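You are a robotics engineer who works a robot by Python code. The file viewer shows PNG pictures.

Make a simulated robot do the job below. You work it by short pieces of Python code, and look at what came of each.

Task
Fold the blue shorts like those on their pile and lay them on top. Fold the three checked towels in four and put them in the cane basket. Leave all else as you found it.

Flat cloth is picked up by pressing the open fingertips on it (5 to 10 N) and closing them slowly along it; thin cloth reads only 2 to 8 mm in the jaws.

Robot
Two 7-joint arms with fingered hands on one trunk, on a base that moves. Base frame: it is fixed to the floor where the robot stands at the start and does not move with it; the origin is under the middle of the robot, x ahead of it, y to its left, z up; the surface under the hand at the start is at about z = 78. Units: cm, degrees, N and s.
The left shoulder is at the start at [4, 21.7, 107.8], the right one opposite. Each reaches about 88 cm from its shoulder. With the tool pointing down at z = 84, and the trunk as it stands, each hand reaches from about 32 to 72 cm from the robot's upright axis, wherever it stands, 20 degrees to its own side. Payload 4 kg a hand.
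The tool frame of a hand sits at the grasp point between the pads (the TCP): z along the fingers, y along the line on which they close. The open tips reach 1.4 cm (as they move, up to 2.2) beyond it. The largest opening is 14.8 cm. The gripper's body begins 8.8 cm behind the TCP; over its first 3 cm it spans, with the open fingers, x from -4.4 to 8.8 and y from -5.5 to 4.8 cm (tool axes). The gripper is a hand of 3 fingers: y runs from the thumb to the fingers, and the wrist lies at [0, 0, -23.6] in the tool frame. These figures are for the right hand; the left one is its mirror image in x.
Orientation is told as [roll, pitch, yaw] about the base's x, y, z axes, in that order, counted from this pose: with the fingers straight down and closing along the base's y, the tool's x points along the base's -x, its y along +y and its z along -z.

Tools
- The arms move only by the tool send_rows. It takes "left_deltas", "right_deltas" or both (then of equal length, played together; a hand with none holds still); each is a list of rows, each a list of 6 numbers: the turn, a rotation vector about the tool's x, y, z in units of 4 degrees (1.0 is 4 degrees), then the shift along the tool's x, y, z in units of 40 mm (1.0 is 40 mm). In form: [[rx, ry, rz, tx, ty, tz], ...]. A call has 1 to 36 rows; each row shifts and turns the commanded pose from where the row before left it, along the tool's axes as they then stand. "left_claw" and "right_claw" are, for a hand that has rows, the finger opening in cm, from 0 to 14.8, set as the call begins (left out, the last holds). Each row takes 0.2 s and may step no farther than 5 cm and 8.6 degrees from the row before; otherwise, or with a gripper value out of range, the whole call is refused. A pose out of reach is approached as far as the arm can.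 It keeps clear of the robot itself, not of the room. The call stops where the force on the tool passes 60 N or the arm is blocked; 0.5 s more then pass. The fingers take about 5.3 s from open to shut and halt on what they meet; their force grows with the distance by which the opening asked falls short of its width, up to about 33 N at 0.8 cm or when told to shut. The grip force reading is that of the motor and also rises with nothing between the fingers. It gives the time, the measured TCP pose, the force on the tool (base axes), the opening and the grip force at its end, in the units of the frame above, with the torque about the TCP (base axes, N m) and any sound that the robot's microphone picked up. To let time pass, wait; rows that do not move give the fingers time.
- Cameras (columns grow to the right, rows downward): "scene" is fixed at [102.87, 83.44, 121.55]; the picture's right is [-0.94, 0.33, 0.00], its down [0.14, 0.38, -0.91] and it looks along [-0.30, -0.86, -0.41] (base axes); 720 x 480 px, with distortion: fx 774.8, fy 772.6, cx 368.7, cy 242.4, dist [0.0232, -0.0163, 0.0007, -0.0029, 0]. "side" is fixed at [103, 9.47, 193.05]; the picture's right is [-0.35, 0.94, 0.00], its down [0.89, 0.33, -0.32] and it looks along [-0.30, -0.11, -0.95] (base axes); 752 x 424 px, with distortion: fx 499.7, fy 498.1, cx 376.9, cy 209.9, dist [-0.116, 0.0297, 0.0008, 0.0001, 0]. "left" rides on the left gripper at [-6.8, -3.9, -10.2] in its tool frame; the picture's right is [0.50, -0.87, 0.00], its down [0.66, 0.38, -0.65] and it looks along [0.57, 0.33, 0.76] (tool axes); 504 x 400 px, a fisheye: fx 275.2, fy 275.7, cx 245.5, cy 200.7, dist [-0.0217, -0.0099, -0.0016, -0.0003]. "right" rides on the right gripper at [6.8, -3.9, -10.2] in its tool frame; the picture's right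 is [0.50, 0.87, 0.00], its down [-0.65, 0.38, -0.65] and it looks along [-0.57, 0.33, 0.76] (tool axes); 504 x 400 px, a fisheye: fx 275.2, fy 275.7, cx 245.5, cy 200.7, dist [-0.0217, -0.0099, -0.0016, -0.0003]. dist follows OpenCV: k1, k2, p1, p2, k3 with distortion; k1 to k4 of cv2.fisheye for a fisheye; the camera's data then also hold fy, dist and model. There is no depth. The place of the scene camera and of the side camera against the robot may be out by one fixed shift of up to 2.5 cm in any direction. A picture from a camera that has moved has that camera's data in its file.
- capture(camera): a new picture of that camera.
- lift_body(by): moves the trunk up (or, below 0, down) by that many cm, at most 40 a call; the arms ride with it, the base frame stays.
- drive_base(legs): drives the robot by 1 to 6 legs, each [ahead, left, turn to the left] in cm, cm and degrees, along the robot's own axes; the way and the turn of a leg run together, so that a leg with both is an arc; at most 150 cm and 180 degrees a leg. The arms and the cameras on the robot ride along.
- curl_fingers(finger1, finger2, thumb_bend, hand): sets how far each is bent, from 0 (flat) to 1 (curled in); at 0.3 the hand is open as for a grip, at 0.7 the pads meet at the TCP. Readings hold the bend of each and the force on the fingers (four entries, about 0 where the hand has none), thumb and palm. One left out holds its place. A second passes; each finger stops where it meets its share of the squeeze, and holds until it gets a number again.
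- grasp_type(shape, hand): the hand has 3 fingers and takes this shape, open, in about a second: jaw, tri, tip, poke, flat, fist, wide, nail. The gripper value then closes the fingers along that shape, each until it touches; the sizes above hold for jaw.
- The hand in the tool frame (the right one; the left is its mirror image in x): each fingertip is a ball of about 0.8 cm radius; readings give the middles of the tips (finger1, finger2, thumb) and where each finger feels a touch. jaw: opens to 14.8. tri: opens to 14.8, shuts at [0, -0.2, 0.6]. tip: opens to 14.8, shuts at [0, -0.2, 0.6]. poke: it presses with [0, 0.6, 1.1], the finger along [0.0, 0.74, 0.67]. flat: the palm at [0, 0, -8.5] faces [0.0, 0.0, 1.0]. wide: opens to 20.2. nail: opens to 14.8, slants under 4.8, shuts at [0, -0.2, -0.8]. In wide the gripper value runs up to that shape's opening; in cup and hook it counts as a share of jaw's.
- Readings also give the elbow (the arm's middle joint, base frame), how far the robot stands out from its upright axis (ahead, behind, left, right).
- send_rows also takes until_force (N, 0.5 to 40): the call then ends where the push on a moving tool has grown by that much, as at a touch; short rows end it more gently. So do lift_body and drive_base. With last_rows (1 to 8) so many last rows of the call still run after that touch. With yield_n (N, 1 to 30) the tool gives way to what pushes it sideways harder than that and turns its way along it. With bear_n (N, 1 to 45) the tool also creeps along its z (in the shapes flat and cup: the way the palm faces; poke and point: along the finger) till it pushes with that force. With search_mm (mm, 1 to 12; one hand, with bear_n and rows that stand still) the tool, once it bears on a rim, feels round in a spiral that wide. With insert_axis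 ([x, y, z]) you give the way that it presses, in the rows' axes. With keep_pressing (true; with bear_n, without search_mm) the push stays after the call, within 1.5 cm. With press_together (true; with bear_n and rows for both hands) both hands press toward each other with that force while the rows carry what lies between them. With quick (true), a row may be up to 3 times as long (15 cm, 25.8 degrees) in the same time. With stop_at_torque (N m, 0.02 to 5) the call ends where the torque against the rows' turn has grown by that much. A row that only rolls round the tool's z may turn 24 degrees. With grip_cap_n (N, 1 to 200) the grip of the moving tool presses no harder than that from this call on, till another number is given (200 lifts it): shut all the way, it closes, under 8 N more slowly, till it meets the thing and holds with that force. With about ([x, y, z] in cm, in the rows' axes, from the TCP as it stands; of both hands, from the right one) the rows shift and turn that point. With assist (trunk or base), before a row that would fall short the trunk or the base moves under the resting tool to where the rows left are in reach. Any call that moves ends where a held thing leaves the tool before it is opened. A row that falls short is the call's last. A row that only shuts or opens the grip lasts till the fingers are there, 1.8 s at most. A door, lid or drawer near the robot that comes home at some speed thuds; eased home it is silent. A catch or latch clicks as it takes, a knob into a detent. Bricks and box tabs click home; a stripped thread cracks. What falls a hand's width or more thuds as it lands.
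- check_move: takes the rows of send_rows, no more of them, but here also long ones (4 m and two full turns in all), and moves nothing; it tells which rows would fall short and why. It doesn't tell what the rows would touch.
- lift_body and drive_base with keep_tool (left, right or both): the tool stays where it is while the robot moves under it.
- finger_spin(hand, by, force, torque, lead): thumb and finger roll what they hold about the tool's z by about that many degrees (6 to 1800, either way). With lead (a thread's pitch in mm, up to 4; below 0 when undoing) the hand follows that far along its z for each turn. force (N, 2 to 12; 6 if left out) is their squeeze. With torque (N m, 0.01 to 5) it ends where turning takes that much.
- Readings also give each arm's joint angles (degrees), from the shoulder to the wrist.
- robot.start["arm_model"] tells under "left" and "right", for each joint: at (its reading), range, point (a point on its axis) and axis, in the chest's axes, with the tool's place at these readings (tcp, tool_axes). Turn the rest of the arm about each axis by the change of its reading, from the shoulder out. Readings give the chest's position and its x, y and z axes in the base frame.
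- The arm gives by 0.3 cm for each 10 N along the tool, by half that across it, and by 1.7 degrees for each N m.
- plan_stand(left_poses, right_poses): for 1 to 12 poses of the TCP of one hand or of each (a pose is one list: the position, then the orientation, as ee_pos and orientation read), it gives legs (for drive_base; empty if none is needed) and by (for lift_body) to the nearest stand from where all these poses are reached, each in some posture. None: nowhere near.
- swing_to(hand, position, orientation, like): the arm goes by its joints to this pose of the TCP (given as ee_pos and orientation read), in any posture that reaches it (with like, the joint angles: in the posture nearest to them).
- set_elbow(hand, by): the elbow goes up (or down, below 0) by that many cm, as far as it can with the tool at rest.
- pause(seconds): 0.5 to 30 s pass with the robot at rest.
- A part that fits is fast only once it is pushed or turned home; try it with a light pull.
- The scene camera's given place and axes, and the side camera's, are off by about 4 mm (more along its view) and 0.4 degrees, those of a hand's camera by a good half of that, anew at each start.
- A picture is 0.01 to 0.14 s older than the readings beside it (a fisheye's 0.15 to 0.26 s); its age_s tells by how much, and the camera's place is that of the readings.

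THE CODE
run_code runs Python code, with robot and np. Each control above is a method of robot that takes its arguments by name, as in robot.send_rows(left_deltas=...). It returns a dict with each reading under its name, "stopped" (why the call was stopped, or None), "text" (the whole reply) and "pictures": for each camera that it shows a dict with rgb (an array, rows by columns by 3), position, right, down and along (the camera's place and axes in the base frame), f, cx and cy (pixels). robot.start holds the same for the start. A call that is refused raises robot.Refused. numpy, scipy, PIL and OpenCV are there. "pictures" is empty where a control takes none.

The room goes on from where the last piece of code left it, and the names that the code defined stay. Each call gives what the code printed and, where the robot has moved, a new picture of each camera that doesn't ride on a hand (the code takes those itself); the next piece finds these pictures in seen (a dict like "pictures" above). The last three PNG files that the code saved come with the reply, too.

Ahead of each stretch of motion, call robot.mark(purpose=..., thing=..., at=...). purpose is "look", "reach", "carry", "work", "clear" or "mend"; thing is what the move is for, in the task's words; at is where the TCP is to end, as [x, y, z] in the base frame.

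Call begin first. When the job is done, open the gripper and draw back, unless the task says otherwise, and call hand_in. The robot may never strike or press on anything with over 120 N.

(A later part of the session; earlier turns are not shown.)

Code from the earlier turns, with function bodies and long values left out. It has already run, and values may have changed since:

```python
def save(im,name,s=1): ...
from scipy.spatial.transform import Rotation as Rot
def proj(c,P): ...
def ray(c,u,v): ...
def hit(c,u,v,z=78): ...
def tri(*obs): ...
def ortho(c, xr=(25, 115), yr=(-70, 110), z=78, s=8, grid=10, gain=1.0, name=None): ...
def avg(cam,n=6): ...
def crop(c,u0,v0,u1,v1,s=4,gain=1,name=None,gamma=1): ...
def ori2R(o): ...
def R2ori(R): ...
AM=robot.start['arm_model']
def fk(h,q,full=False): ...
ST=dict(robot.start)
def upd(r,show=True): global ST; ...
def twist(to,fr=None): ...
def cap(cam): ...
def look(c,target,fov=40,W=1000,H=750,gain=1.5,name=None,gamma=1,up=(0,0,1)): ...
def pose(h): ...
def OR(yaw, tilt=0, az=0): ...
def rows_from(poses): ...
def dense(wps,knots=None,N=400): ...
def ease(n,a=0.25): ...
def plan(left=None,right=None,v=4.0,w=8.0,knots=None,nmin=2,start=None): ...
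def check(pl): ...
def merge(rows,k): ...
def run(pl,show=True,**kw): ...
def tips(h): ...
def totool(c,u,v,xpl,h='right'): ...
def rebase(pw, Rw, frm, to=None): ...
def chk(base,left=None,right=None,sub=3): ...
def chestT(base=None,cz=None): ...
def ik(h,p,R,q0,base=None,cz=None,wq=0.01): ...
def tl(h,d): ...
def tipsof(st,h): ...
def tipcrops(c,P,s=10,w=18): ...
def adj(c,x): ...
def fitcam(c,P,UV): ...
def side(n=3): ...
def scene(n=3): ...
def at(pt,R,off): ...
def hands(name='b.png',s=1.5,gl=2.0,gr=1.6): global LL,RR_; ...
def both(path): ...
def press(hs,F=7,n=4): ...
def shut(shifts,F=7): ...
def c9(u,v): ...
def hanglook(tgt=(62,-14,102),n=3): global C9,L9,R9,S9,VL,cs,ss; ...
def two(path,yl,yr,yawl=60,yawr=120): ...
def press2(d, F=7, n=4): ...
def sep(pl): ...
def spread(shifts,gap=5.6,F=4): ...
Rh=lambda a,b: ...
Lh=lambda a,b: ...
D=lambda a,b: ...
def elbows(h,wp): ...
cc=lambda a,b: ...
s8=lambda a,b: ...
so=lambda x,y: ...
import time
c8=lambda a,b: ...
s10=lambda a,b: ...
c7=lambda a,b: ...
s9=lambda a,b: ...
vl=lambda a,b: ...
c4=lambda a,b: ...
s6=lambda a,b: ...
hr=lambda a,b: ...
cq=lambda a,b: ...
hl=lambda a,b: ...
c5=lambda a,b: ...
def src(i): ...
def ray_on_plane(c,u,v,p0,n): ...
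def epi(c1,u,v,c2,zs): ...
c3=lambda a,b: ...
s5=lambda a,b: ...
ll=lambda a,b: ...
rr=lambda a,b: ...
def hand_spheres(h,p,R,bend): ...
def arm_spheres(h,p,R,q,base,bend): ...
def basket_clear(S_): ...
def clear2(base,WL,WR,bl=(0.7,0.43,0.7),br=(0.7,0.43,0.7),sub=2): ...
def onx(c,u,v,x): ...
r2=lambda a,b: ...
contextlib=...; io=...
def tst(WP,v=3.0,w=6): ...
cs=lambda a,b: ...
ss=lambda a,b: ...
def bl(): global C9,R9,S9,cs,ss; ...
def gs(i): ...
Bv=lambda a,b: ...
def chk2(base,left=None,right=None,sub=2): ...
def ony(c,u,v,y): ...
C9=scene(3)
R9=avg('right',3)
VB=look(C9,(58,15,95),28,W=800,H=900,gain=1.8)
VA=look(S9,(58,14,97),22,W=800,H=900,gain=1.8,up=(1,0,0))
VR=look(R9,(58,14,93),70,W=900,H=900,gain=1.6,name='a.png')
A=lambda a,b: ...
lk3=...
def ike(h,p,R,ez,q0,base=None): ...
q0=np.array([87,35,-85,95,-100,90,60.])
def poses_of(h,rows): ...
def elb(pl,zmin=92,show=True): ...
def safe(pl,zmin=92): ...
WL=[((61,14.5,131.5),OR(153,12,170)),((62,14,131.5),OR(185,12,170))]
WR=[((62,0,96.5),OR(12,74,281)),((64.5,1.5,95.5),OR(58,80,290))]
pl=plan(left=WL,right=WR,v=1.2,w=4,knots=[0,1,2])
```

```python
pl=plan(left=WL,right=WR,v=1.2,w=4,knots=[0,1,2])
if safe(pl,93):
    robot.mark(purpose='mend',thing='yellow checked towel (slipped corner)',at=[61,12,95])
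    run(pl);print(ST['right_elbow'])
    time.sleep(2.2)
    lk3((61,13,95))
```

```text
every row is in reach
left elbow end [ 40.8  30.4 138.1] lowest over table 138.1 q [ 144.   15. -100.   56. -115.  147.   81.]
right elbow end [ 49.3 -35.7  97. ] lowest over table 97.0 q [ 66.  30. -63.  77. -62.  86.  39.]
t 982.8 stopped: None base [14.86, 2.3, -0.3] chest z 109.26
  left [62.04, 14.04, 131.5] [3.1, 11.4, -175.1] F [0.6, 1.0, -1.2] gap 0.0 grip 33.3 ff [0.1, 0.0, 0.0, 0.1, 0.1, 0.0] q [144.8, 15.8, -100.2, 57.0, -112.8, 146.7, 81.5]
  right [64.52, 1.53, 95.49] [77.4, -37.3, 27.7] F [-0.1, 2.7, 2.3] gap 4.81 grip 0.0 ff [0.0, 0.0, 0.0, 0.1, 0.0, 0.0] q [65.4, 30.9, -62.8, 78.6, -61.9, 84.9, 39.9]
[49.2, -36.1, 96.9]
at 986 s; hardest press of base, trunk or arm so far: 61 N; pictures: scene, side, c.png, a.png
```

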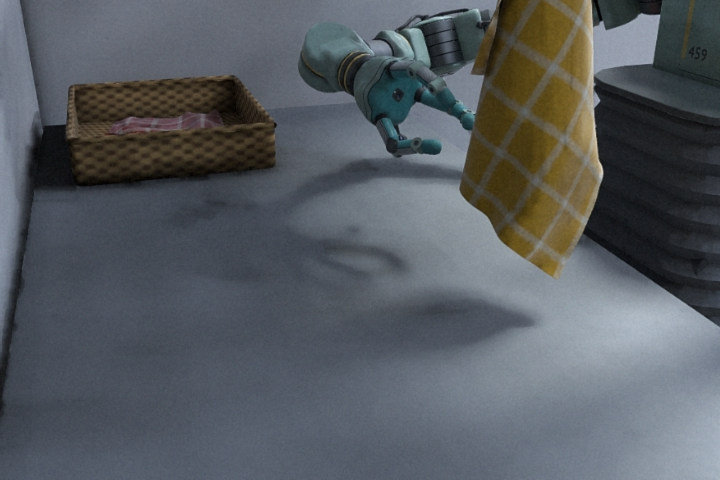

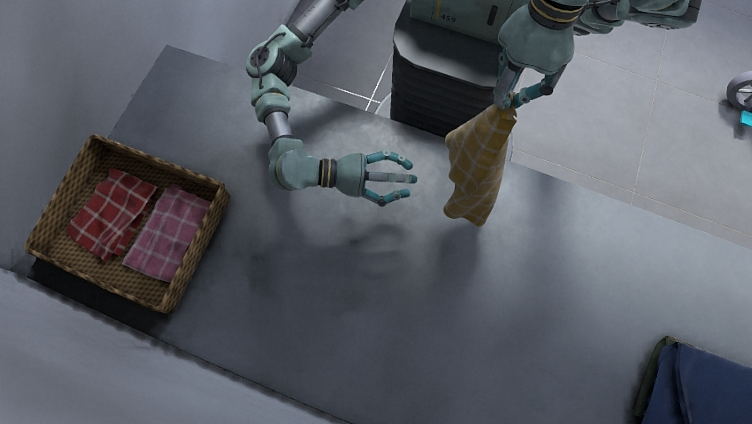

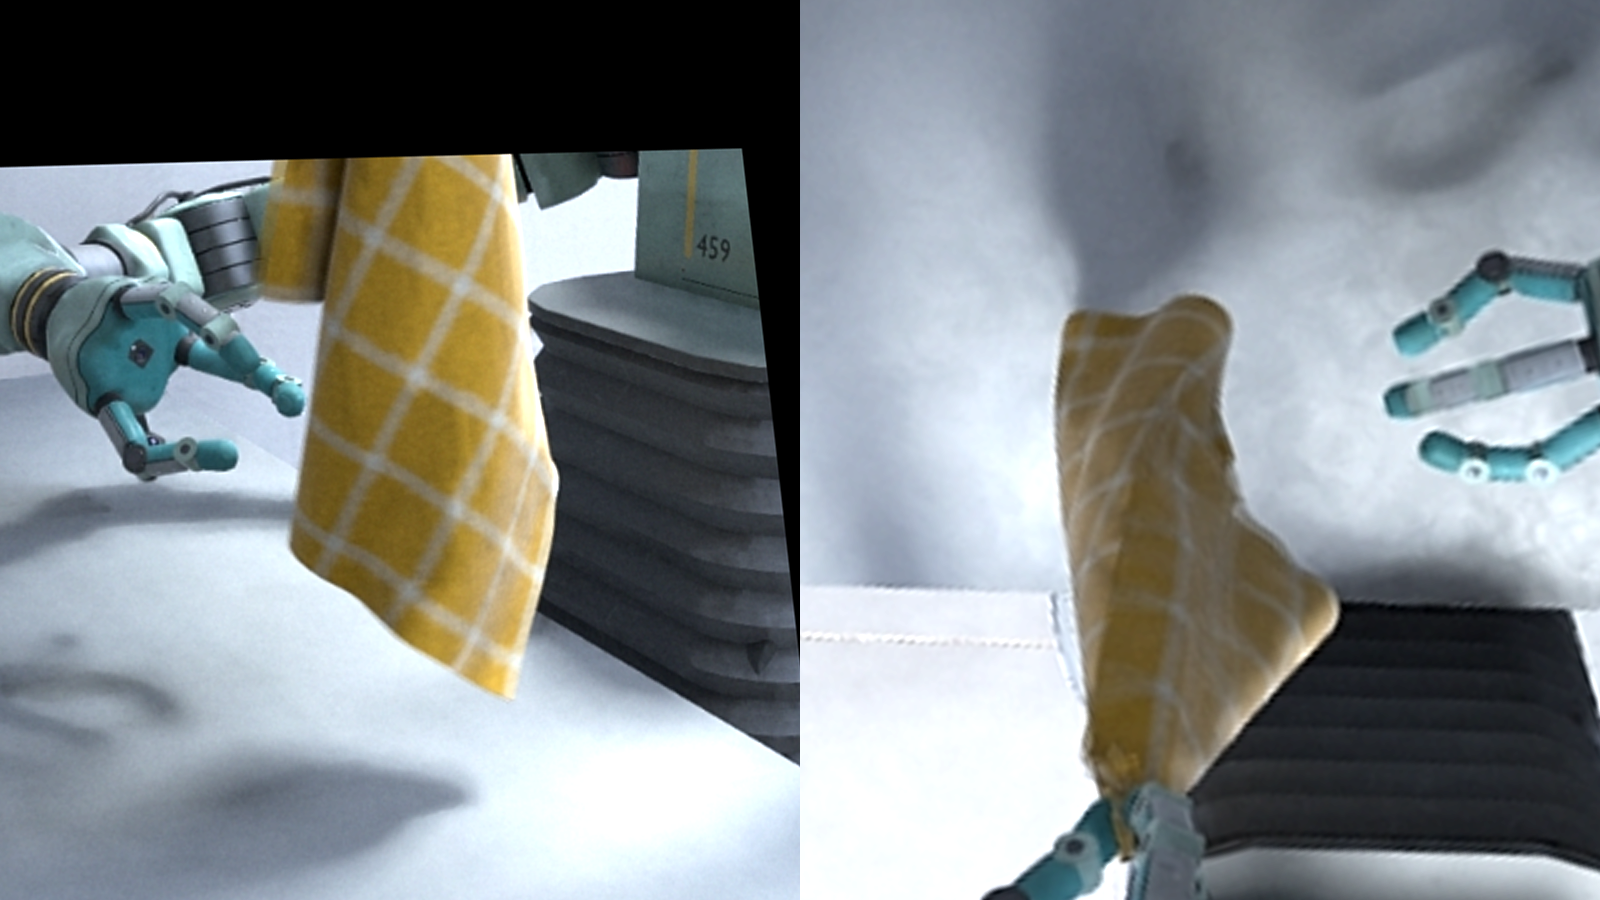

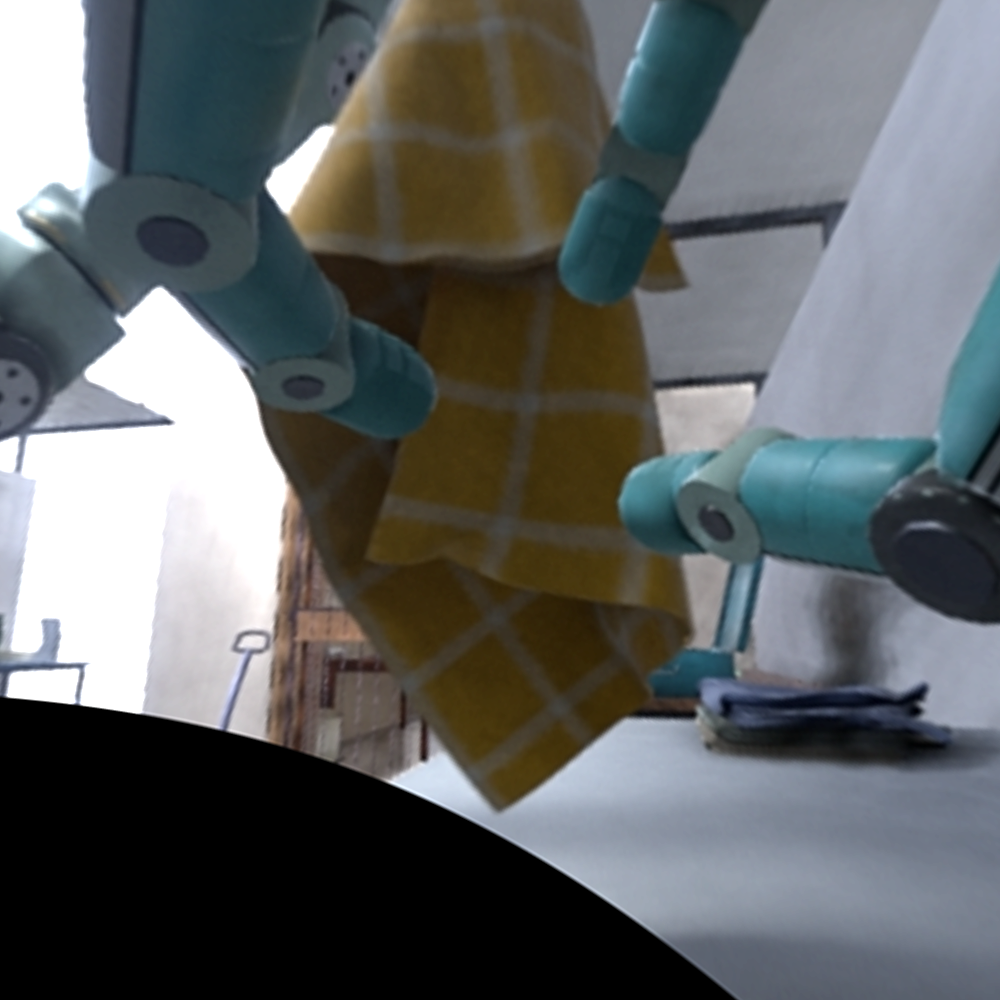

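```python
upd(robot.pause(seconds=4),False)
lk3((61,13,95))
```

```text
at 993 s; hardest press of base, trunk or arm so far: 61 N; pictures: scene, side, c.png, a.png
```

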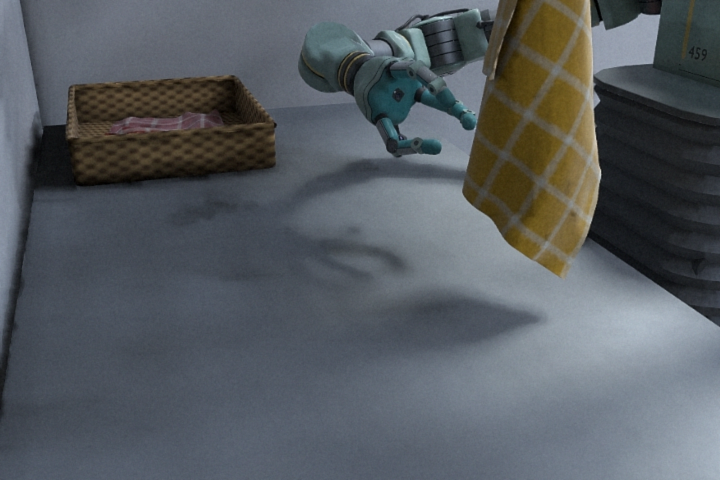

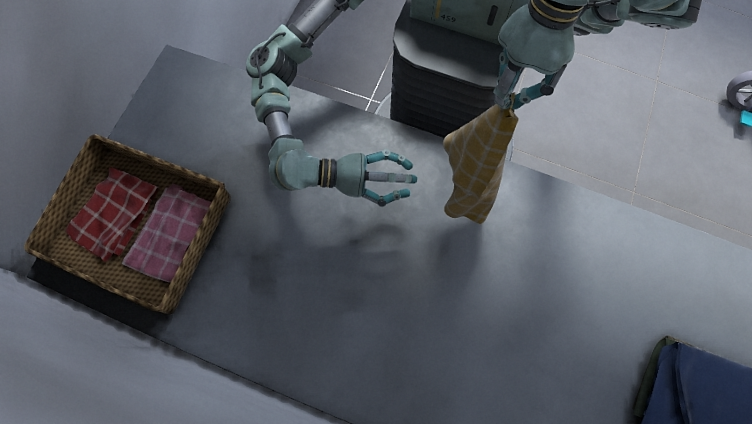

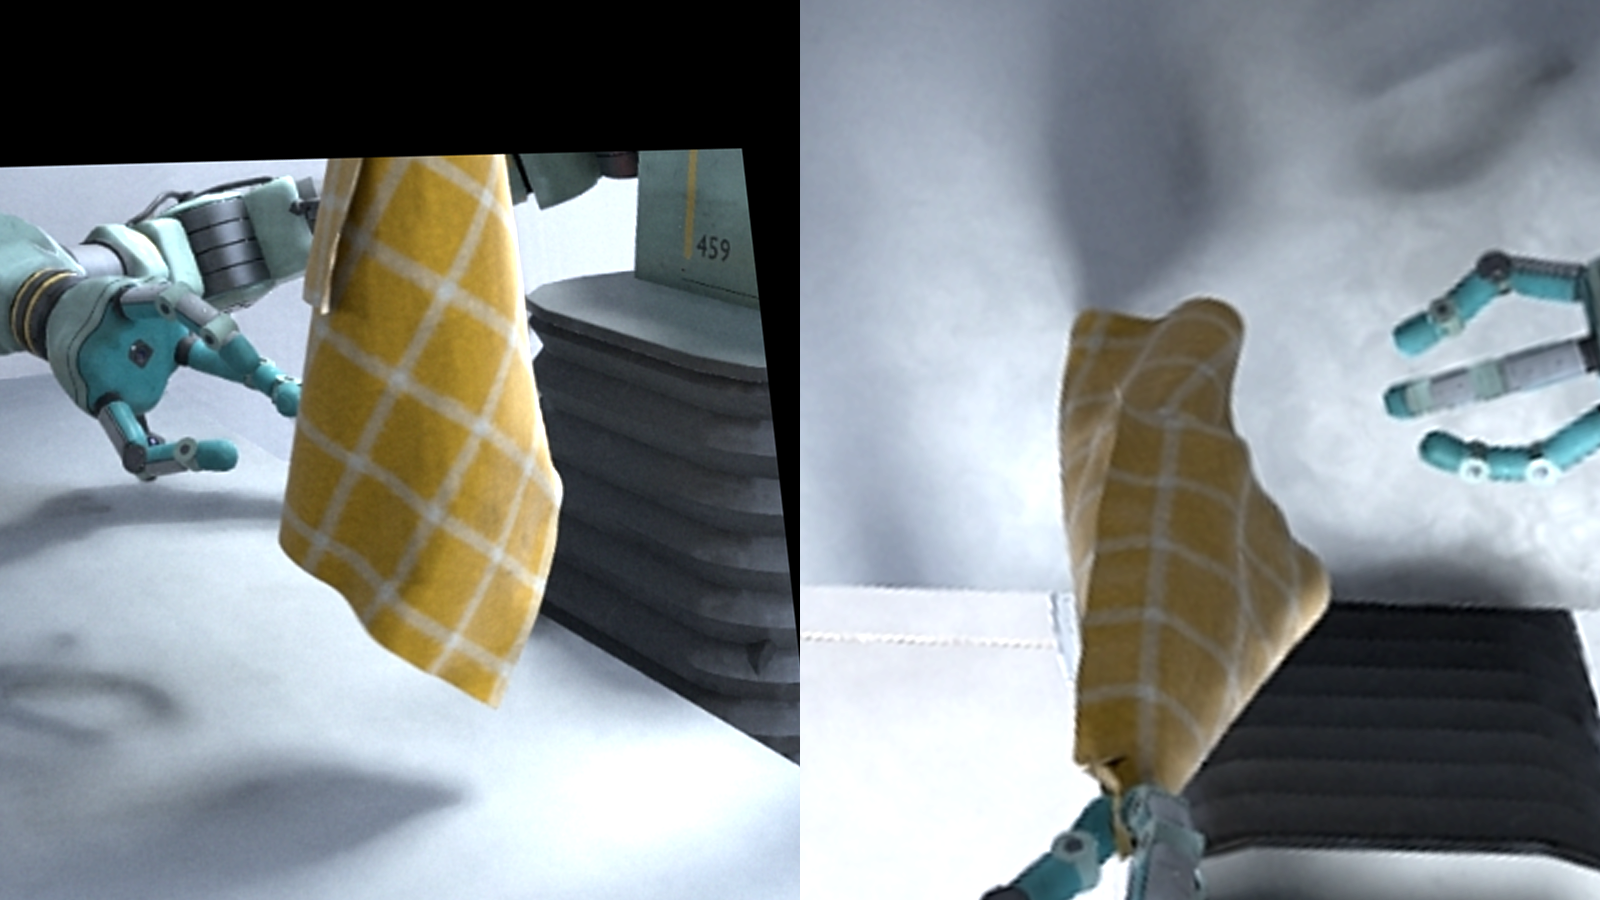

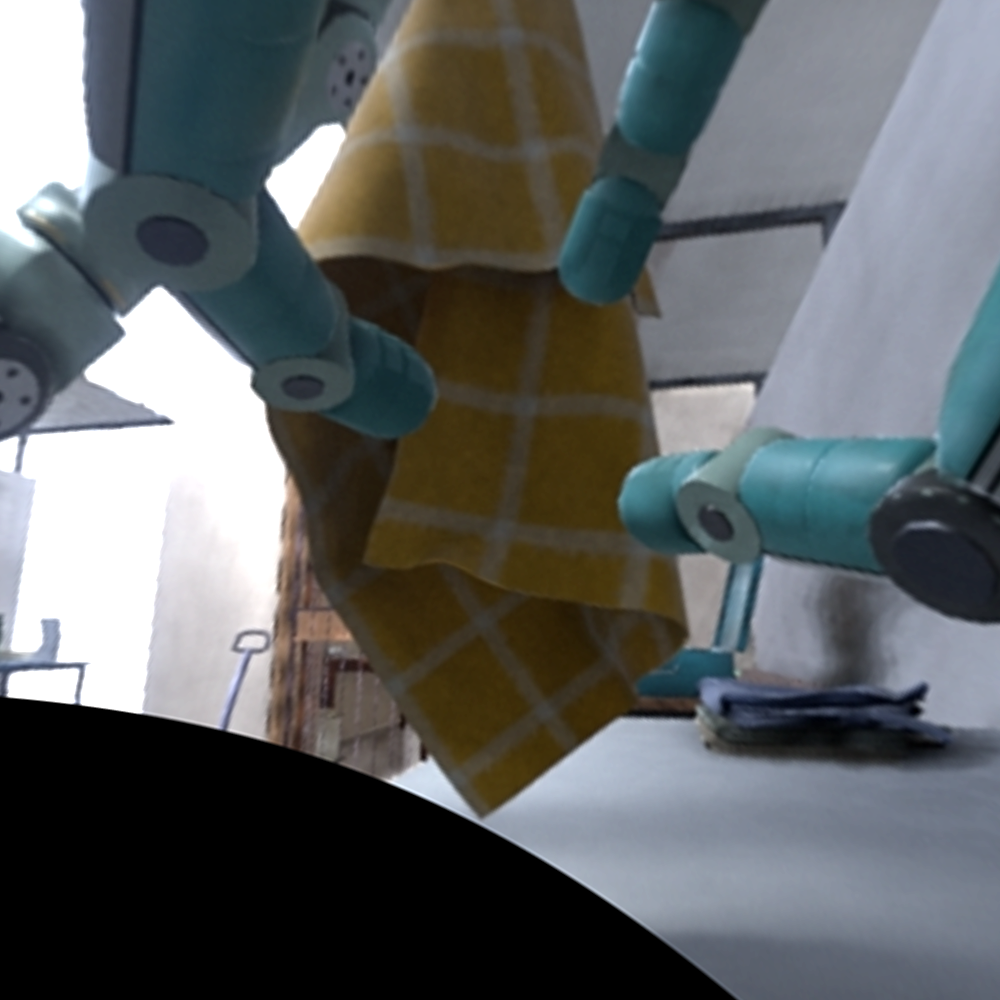

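```python
A=lambda a,b:(VA,a-800,b)
F1=tri((VR,685,625),(VB,282,545));print('fold',F1,tri((VR,685,625),A(1225,305)))
print('Y1',tri((VR,483,817),(VB,498,708)))
print('Y4',tri((VR,660,316),(VB,326,314)))
print('Y4 hem bulge',tri((VR,305,255),A(1330,585)))
print('far bulge',tri((VR,268,415),(VB,562,490)))
print('cam',R9['position'])
def ond(c,u,v,d):
    o=np.array(c['position'],float);r_=np.array(c['along'])+(u-c['cx'])/c['f']*np.array(c['right'])+(v-c['cy'])/c['f']*np.array(c['down']);return o+d*r_
# depth from the stripe spacing (5 cm) measured along the hem direction
for nm,(a,b) in dict(hem=((385,505),(412,385)),s1=((505,530),(530,402)),s2=((637,552),(636,410))).items():
    L=np.hypot(a[0]-b[0],a[1]-b[1]);d=5.0*VR['f']/L;print(nm,round(d,1),ond(VR,*a,d).round(1))
for z in (92,92.5,93): print(hit(VR,365,565,z).round(1))
```

```text
fold (array([67.29, 11.35, 90.35]), [0.09582433024061862, 0.09582433024061136]) (array([67.3 , 11.86, 90.41]), [0.04135980222676603, 0.04135980222675504])
Y1 (array([58.96, 19.82, 82.25]), [0.12937554483450858, 0.12937554483450334])
Y4 (array([ 67.36,  16.73, 103.74]), [0.09283446020385744, 0.09283446020385244])
Y4 hem bulge (array([ 56.43,   6.21, 101.31]), [0.10585743657488517, 0.10585743657489571])
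far bulge (array([51.69, 13.85, 95.27]), [3.751103887265448, 3.7511038872654203])
cam [ 65.63 -10.11  90.07]
hem 26.5 [55.9 14.4 95.3]
s1 25.0 [61.  14.1 94.1]
s2 22.9 [65.9 13.2 93. ]
[58.4  6.8 92. ]
[56.6 11.2 92.5]
[54.7 15.6 93. ]
at 993 s; hardest press of base, trunk or arm so far: 61 N; pictures: none, as the robot has not moved
```

```python
pl=plan(left=[((62,15,131.5),OR(232,18,170))],v=1.2,w=4)
if safe(pl,93):
    run(pl,show=False)
    upd(robot.pause(seconds=3))
    lk3((61,13,95))
```

```text
every row is in reach
left elbow end [ 41.5  33.7 136.6] lowest over table 136.6 q [ 140.   21.  -88.   65. -123.  146.  135.]
t 1000.0 stopped: None base [14.86, 2.3, -0.3] chest z 109.38
  left [62.01, 15.01, 131.51] [16.3, 8.7, -126.3] F [1.1, 1.5, -1.4] gap 0.0 grip 32.9 ff [0.0, 0.1, 0.1, 0.0, 0.1, 0.0] q [140.4, 21.3, -86.5, 67.3, -124.3, 147.1, 136.5]
  right [64.53, 1.52, 95.48] [77.4, -37.4, 27.7] F [-0.1, 3.3, 2.0] gap 4.81 grip 0.0 ff [0.0, 0.0, 0.0, 0.1, 0.0, 0.0] q [65.2, 30.9, -62.8, 78.6, -61.9, 84.9, 39.7]
at 1000 s; hardest press of base, trunk or arm so far: 61 N; pictures: scene, side, c.png, a.png
```

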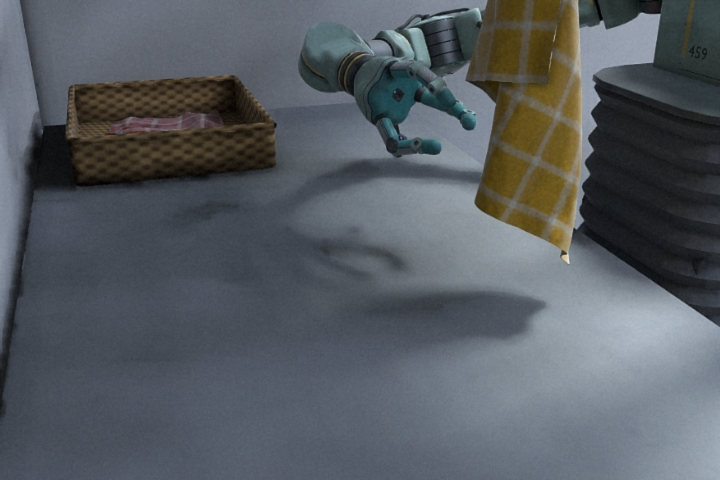

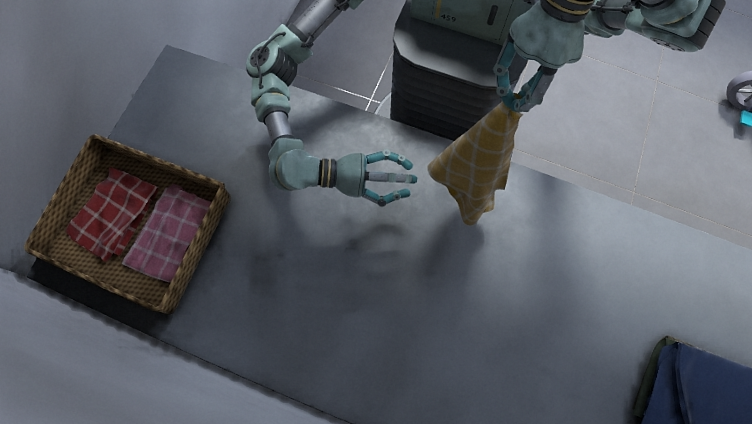

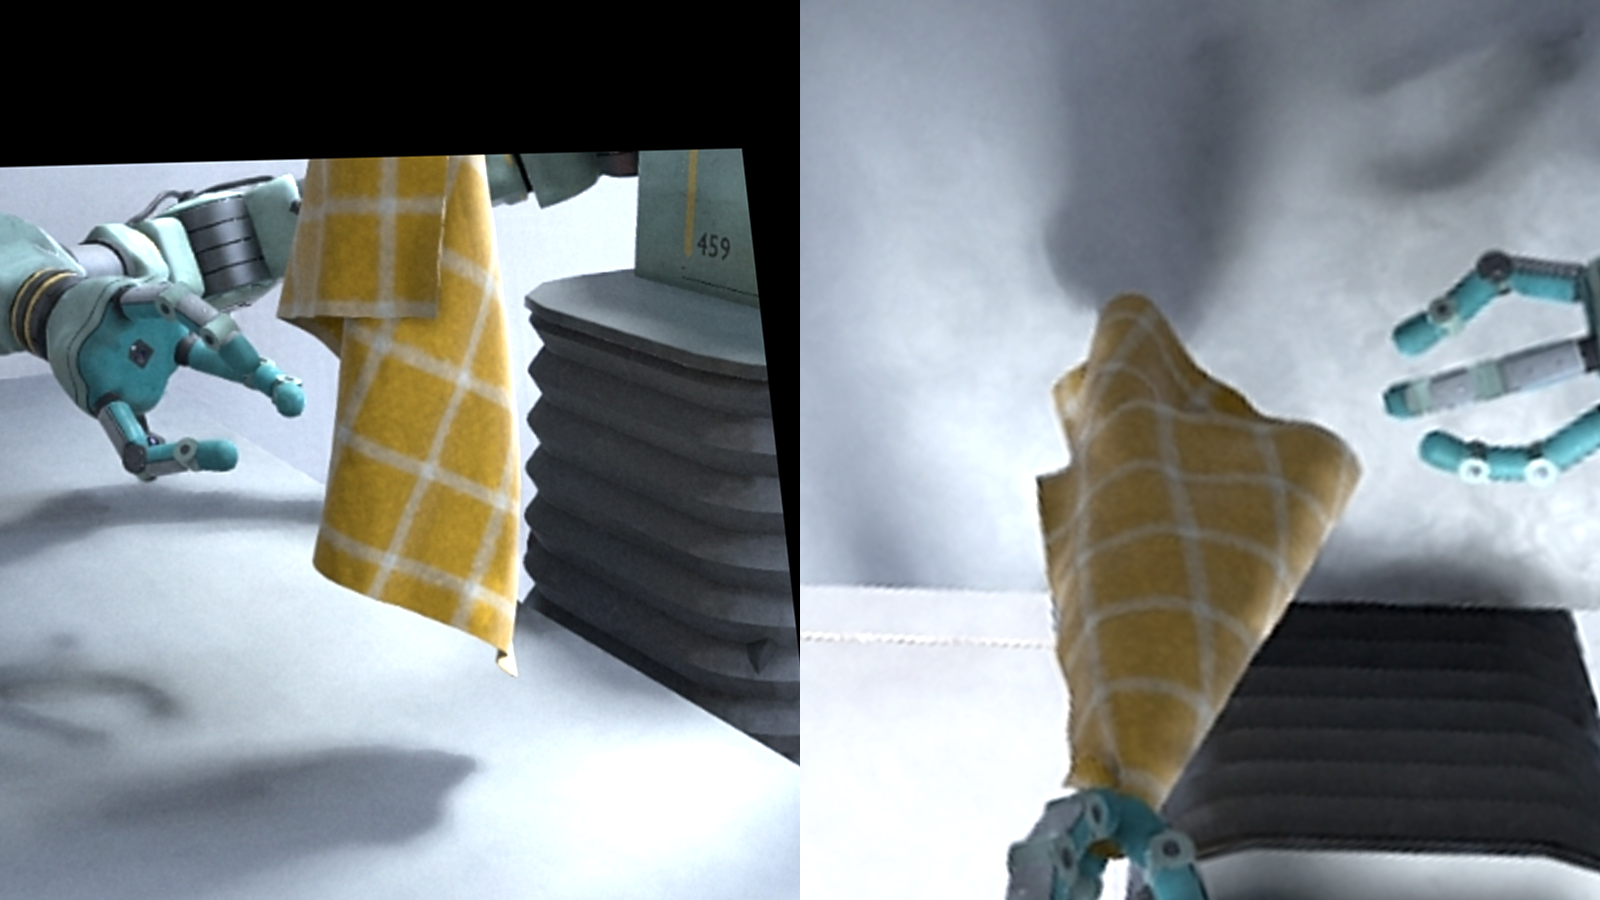

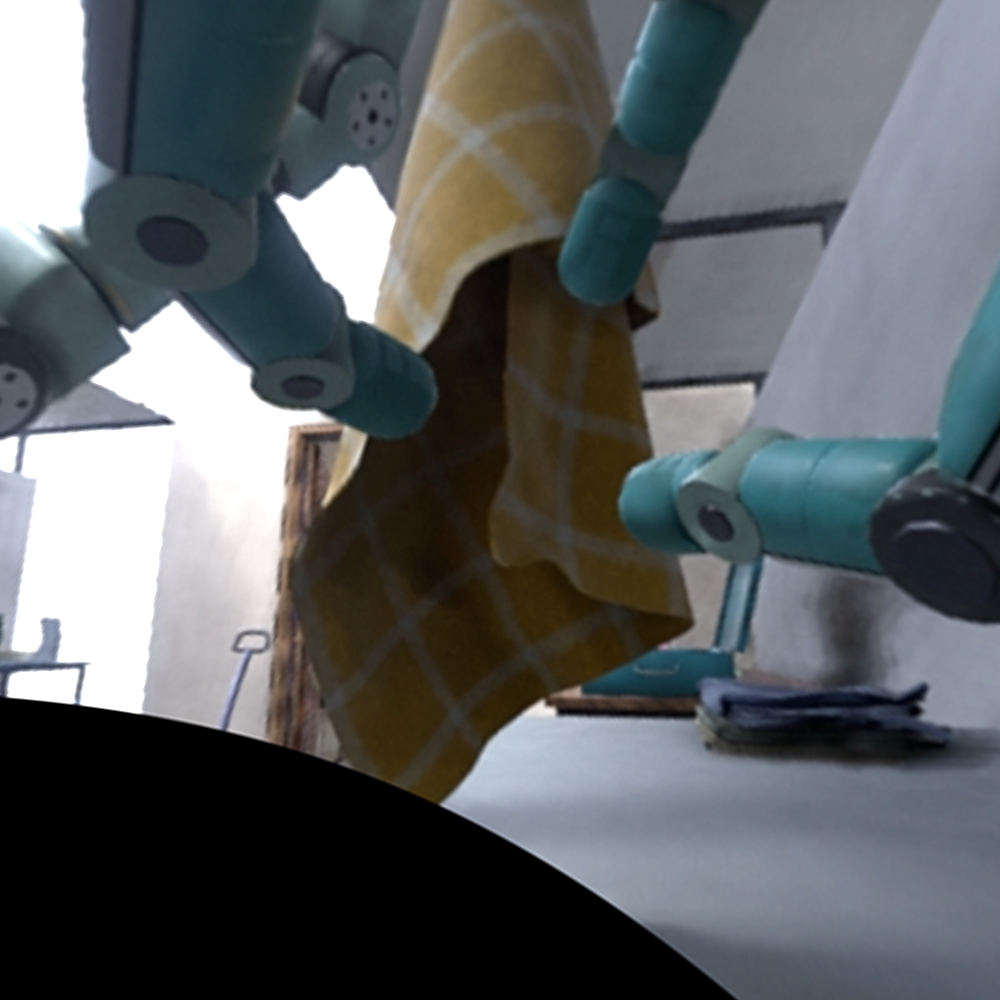

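```python
print('fold',tri((VR,692,625),(VB,315,567)))
R9a=avg('right',8);VRa=look(R9a,ond(VR,520,500,21),40,W=1000,H=1000,gain=3.0,gamma=0.9,name='a.png')
for d in (17,19,21,23): print(d,ond(VR,503,567,d).round(1),ond(VR,510,255,d).round(1))
C9b=scene(3);S9b=side(3);print('moved?',np.abs(C9b['rgb'].astype(float)-C9['rgb'])[:,440:620].mean())
save(np.hstack([look(C9b,(61,13,95),28,W=800,H=900,gain=1.6)['rgb'],look(S9b,(61,13,95),22,W=800,H=900,gain=1.6,up=(1,0,0))['rgb']]),'c.png')
```

```text
fold (array([67.77, 15.77, 90.52]), [0.046099143613366256, 0.046099143613360906])
17 [62.4  6.6 91.8] [62.9  5.  99.8]
19 [62.   8.6 92.1] [ 62.5   6.8 101. ]
21 [61.6 10.5 92.3] [ 62.2   8.5 102.1]
23 [61.2 12.5 92.5] [ 61.9  10.3 103.2]
moved? 1.900775462962963
at 1000 s; hardest press of base, trunk or arm so far: 61 N; pictures: a.png, c.png
```

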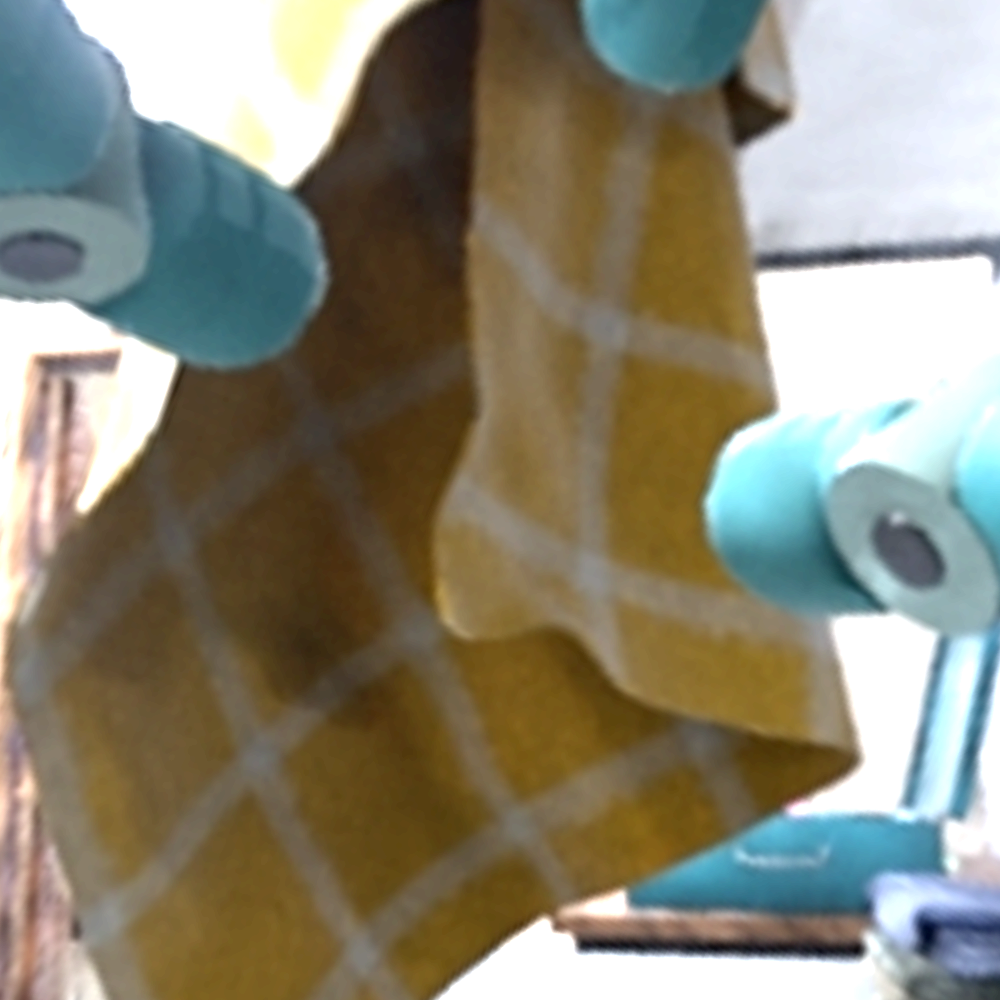

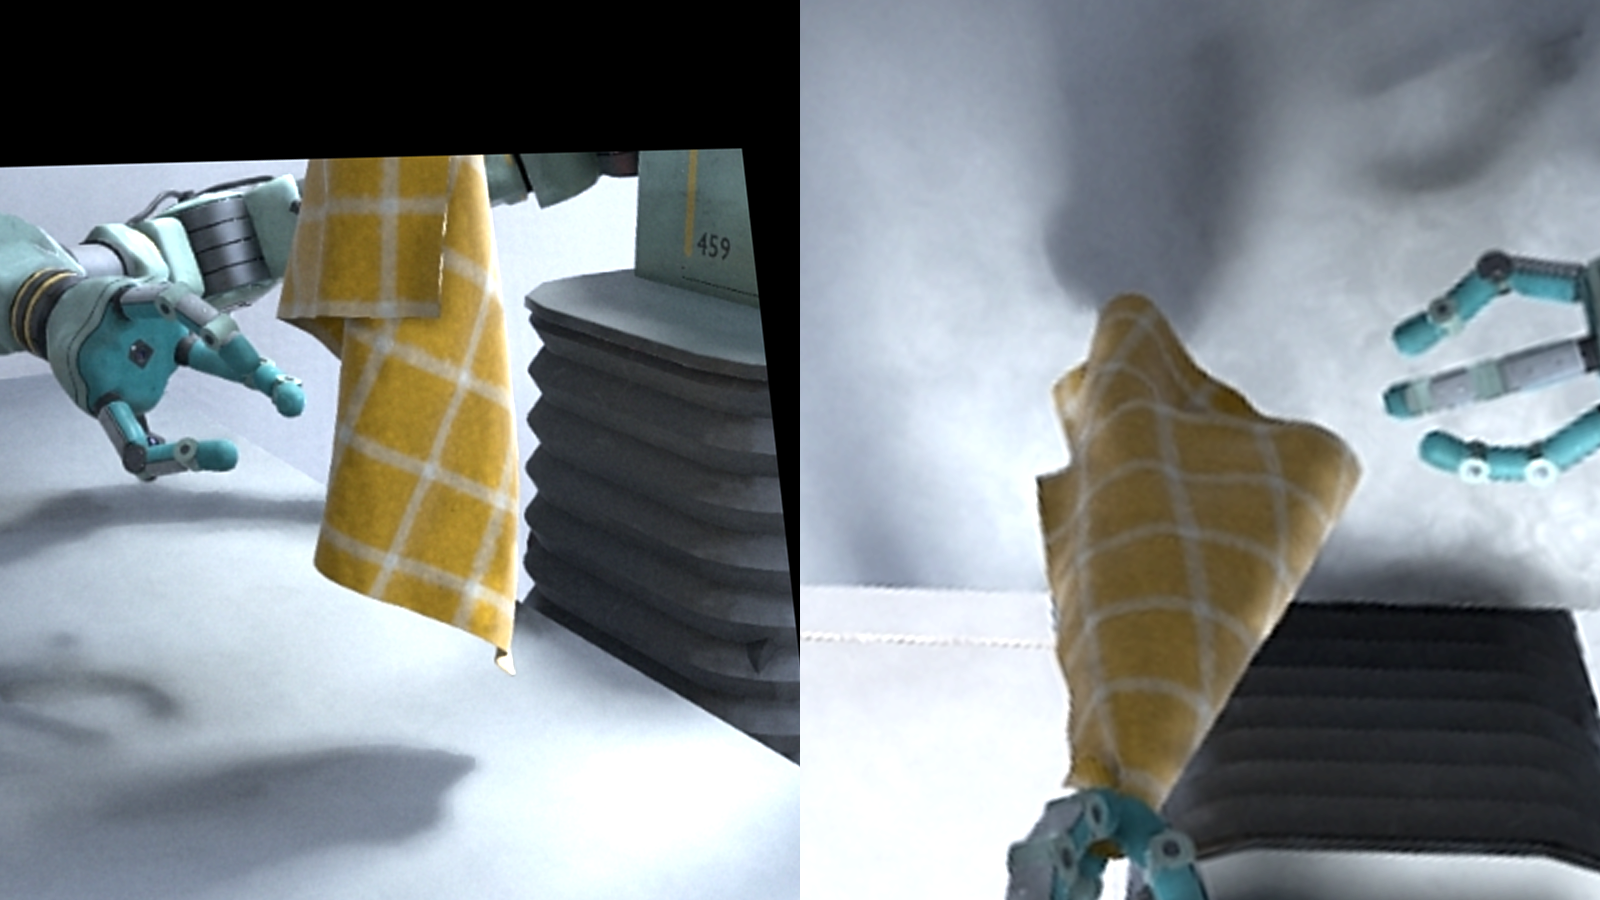

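```python
for a,b in [(1150,303),(1190,362),(1215,380),(1250,410)]: print(hit(*A(a,b),91.8).round(1))
pl=plan(right=[((62.8,7.0,94.4),OR(50,84,282))],v=1.2,w=3)
if safe(pl,91):
    run(pl,show=False);print(ST['right_elbow'],tips('right'))
    R9b=avg('right',6);VRb=look(R9b,(62,12.5,94.5),55,W=1000,H=1000,gain=3.0,gamma=0.9,name='a.png')
    C9=scene(2);S9=side(2)
    VB=look(C9,(61,13,95),28,W=800,H=900,gain=1.6);VA=look(S9,(61,13,95),22,W=800,H=900,gain=1.6,up=(1,0,0))
    save(np.hstack([VB['rgb'],VA['rgb']]),'c.png')
```

```text
[67.9 15.7 91.8]
[64.6 13.6 91.8]
[63.6 12.3 91.8]
[62.  10.5 91.8]
every row is in reach
right elbow end [ 47.7 -35.1  93.1] lowest over table 93.1 q [ 58.  29. -60.  89. -61.  65.  52.]
[47.8, -35.4, 93.3] [[59.56  6.86 93.85]
 [63.78  8.19 97.27]
 [64.65  7.75 91.84]]
at 1002 s; hardest press of base, trunk or arm so far: 61 N; pictures: scene, side, a.png, c.png
```

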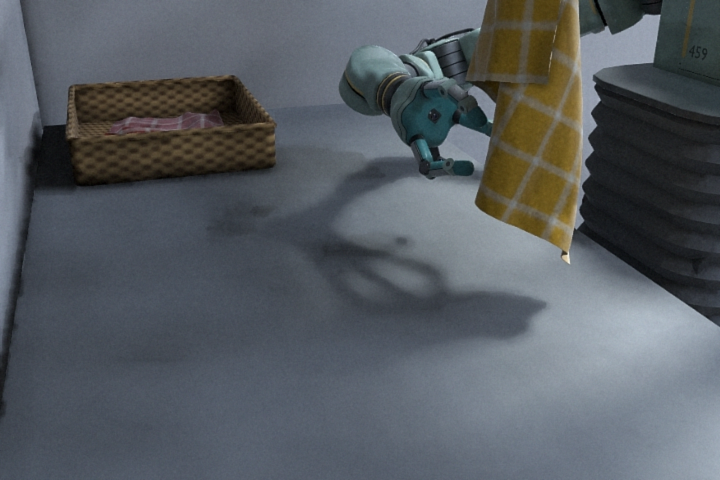

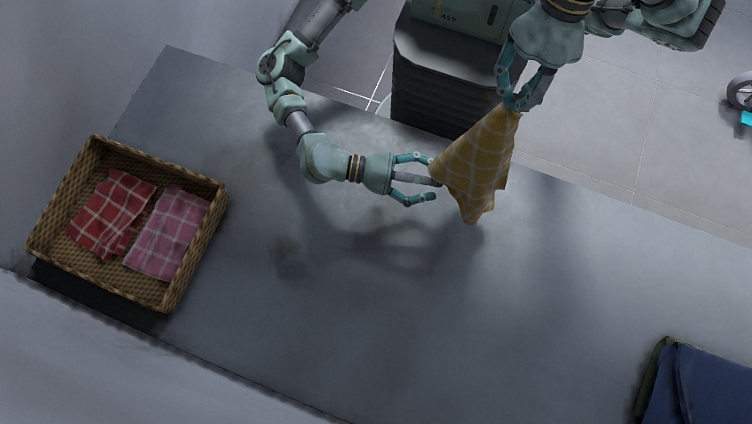

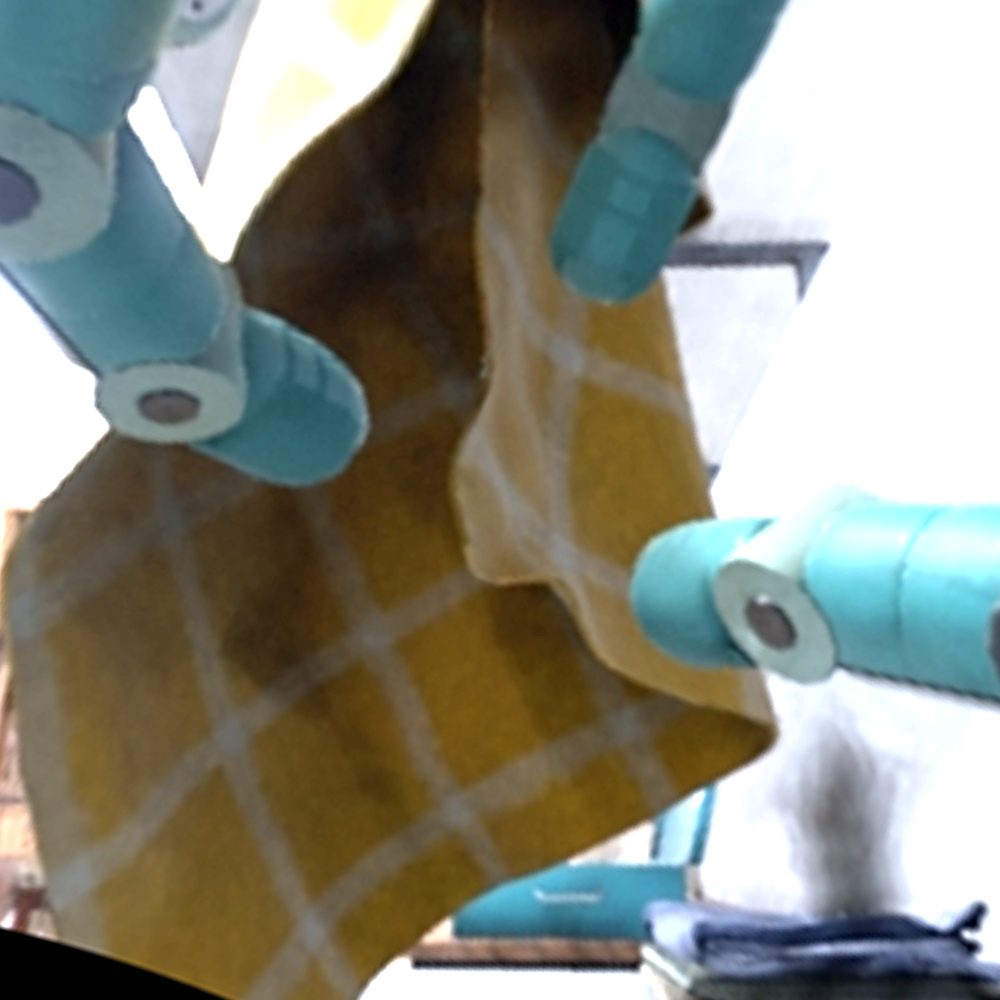

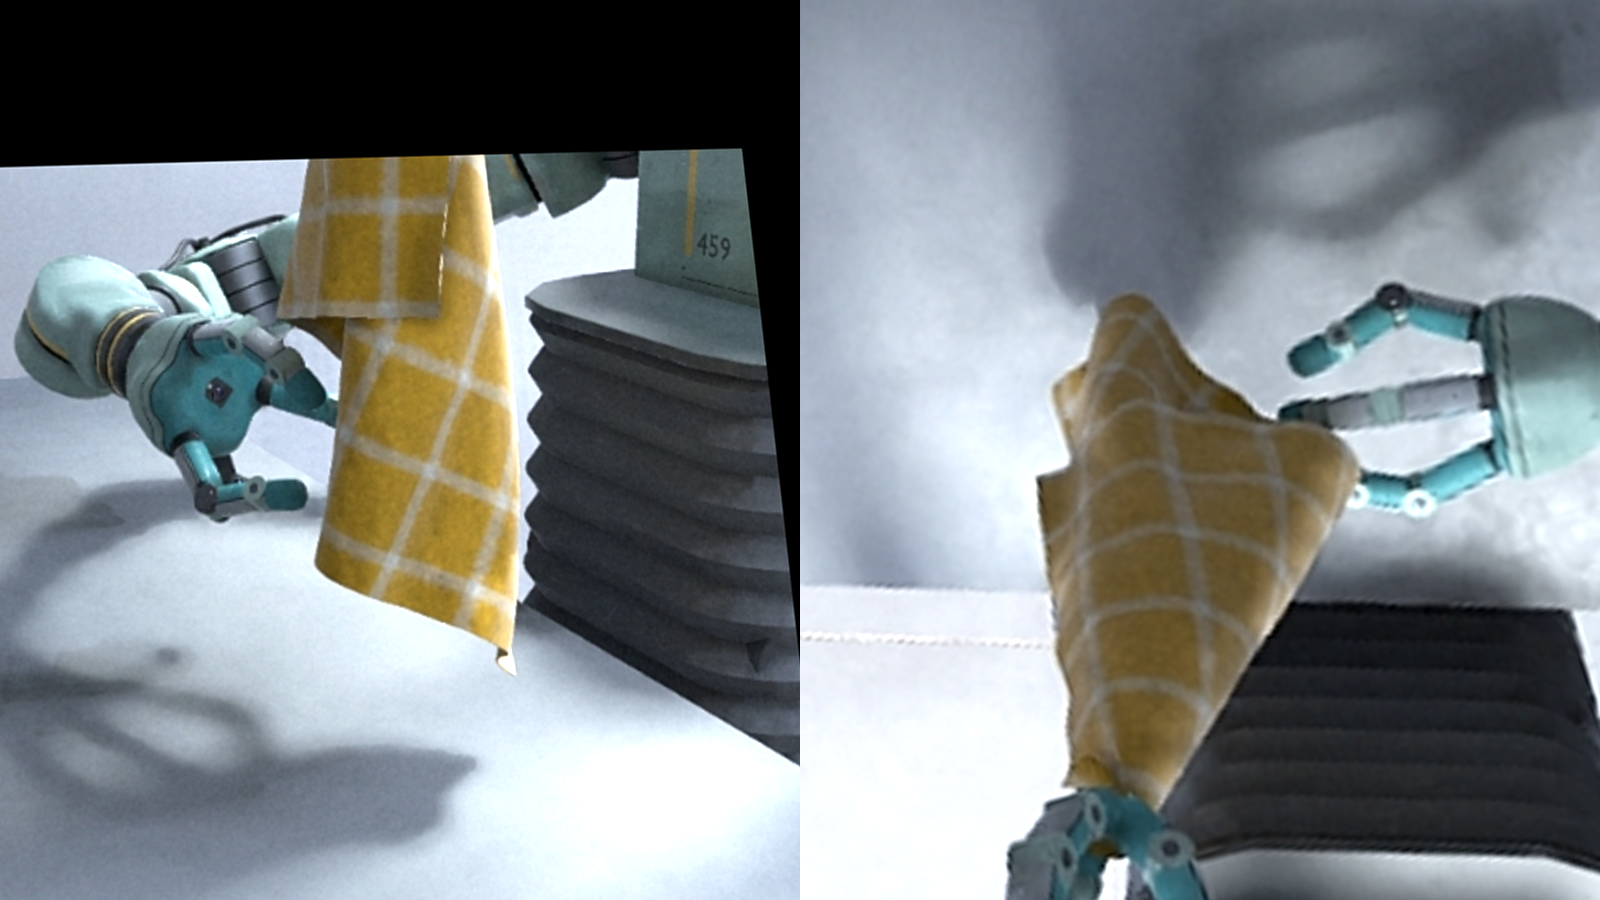

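```python
print(R9a['position'],R9b['position'])
for nm,a,b in [('corner',(447,627),(470,570)),('hem s1',(458,488),(467,445)),('hem s2',(472,215),(480,212)),('x11',(590,578),(557,560)),('x12',(600,326),(565,357)),('fold',(858,755),(776,732)),('bottom s1',(622,690),(612,665))]:
    print(nm,tri((VRa,*a),(VRb,*b)))
```

```text
[ 65.63 -10.09  90.07] [62.22 -4.28 88.3 ]
corner (array([61.56,  9.62, 92.35]), [0.04047881592159186, 0.040478815921618276])
hem s1 (array([61.51, 10.29, 94.63]), [0.03748386236150144, 0.03748386236150292])
hem s2 (array([61.73, 10.03, 99.03]), [0.06851404852897554, 0.06851404852898019])
x11 (array([63.15, 14.08, 93.76]), [0.05632408231656777, 0.056324082316555])
x12 (array([63.41, 14.41, 98.54]), [0.006722701932518793, 0.006722701932506142])
fold (array([67.88, 16.79, 90.72]), [0.0573733961117681, 0.0573733961117673])
bottom s1 (array([63.91, 12.6 , 91.53]), [0.11763551632793262, 0.11763551632791718])
at 1002 s; hardest press of base, trunk or arm so far: 61 N; pictures: none, as the robot has not moved
```

```python
pl=plan(right=[((63.0,11.7,94.6),OR(48,83,280))],v=1.0,w=3)
if safe(pl,90.5):
    robot.mark(purpose='mend',thing='yellow checked towel (slipped corner)',at=[62.4,11.8,94.5])
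    run(pl,show=False);print(ST['right_elbow'],tips('right'))
    R9c=avg('right',3);VRc=look(R9c,(62,12.5,94.5),60,W=1000,H=1000,gain=3.0,gamma=0.9,name='a.png')
```

```text
every row is in reach
right elbow end [ 49.1 -32.3  93.2] lowest over table 93.2 q [ 59.  24. -63.  89. -64.  57.  59.]
[49.1, -32.6, 93.2] [[59.73 11.7  94.02]
 [64.   12.9  97.44]
 [64.86 12.37 92.01]]
at 1004 s; hardest press of base, trunk or arm so far: 61 N; pictures: scene, side, a.png
```

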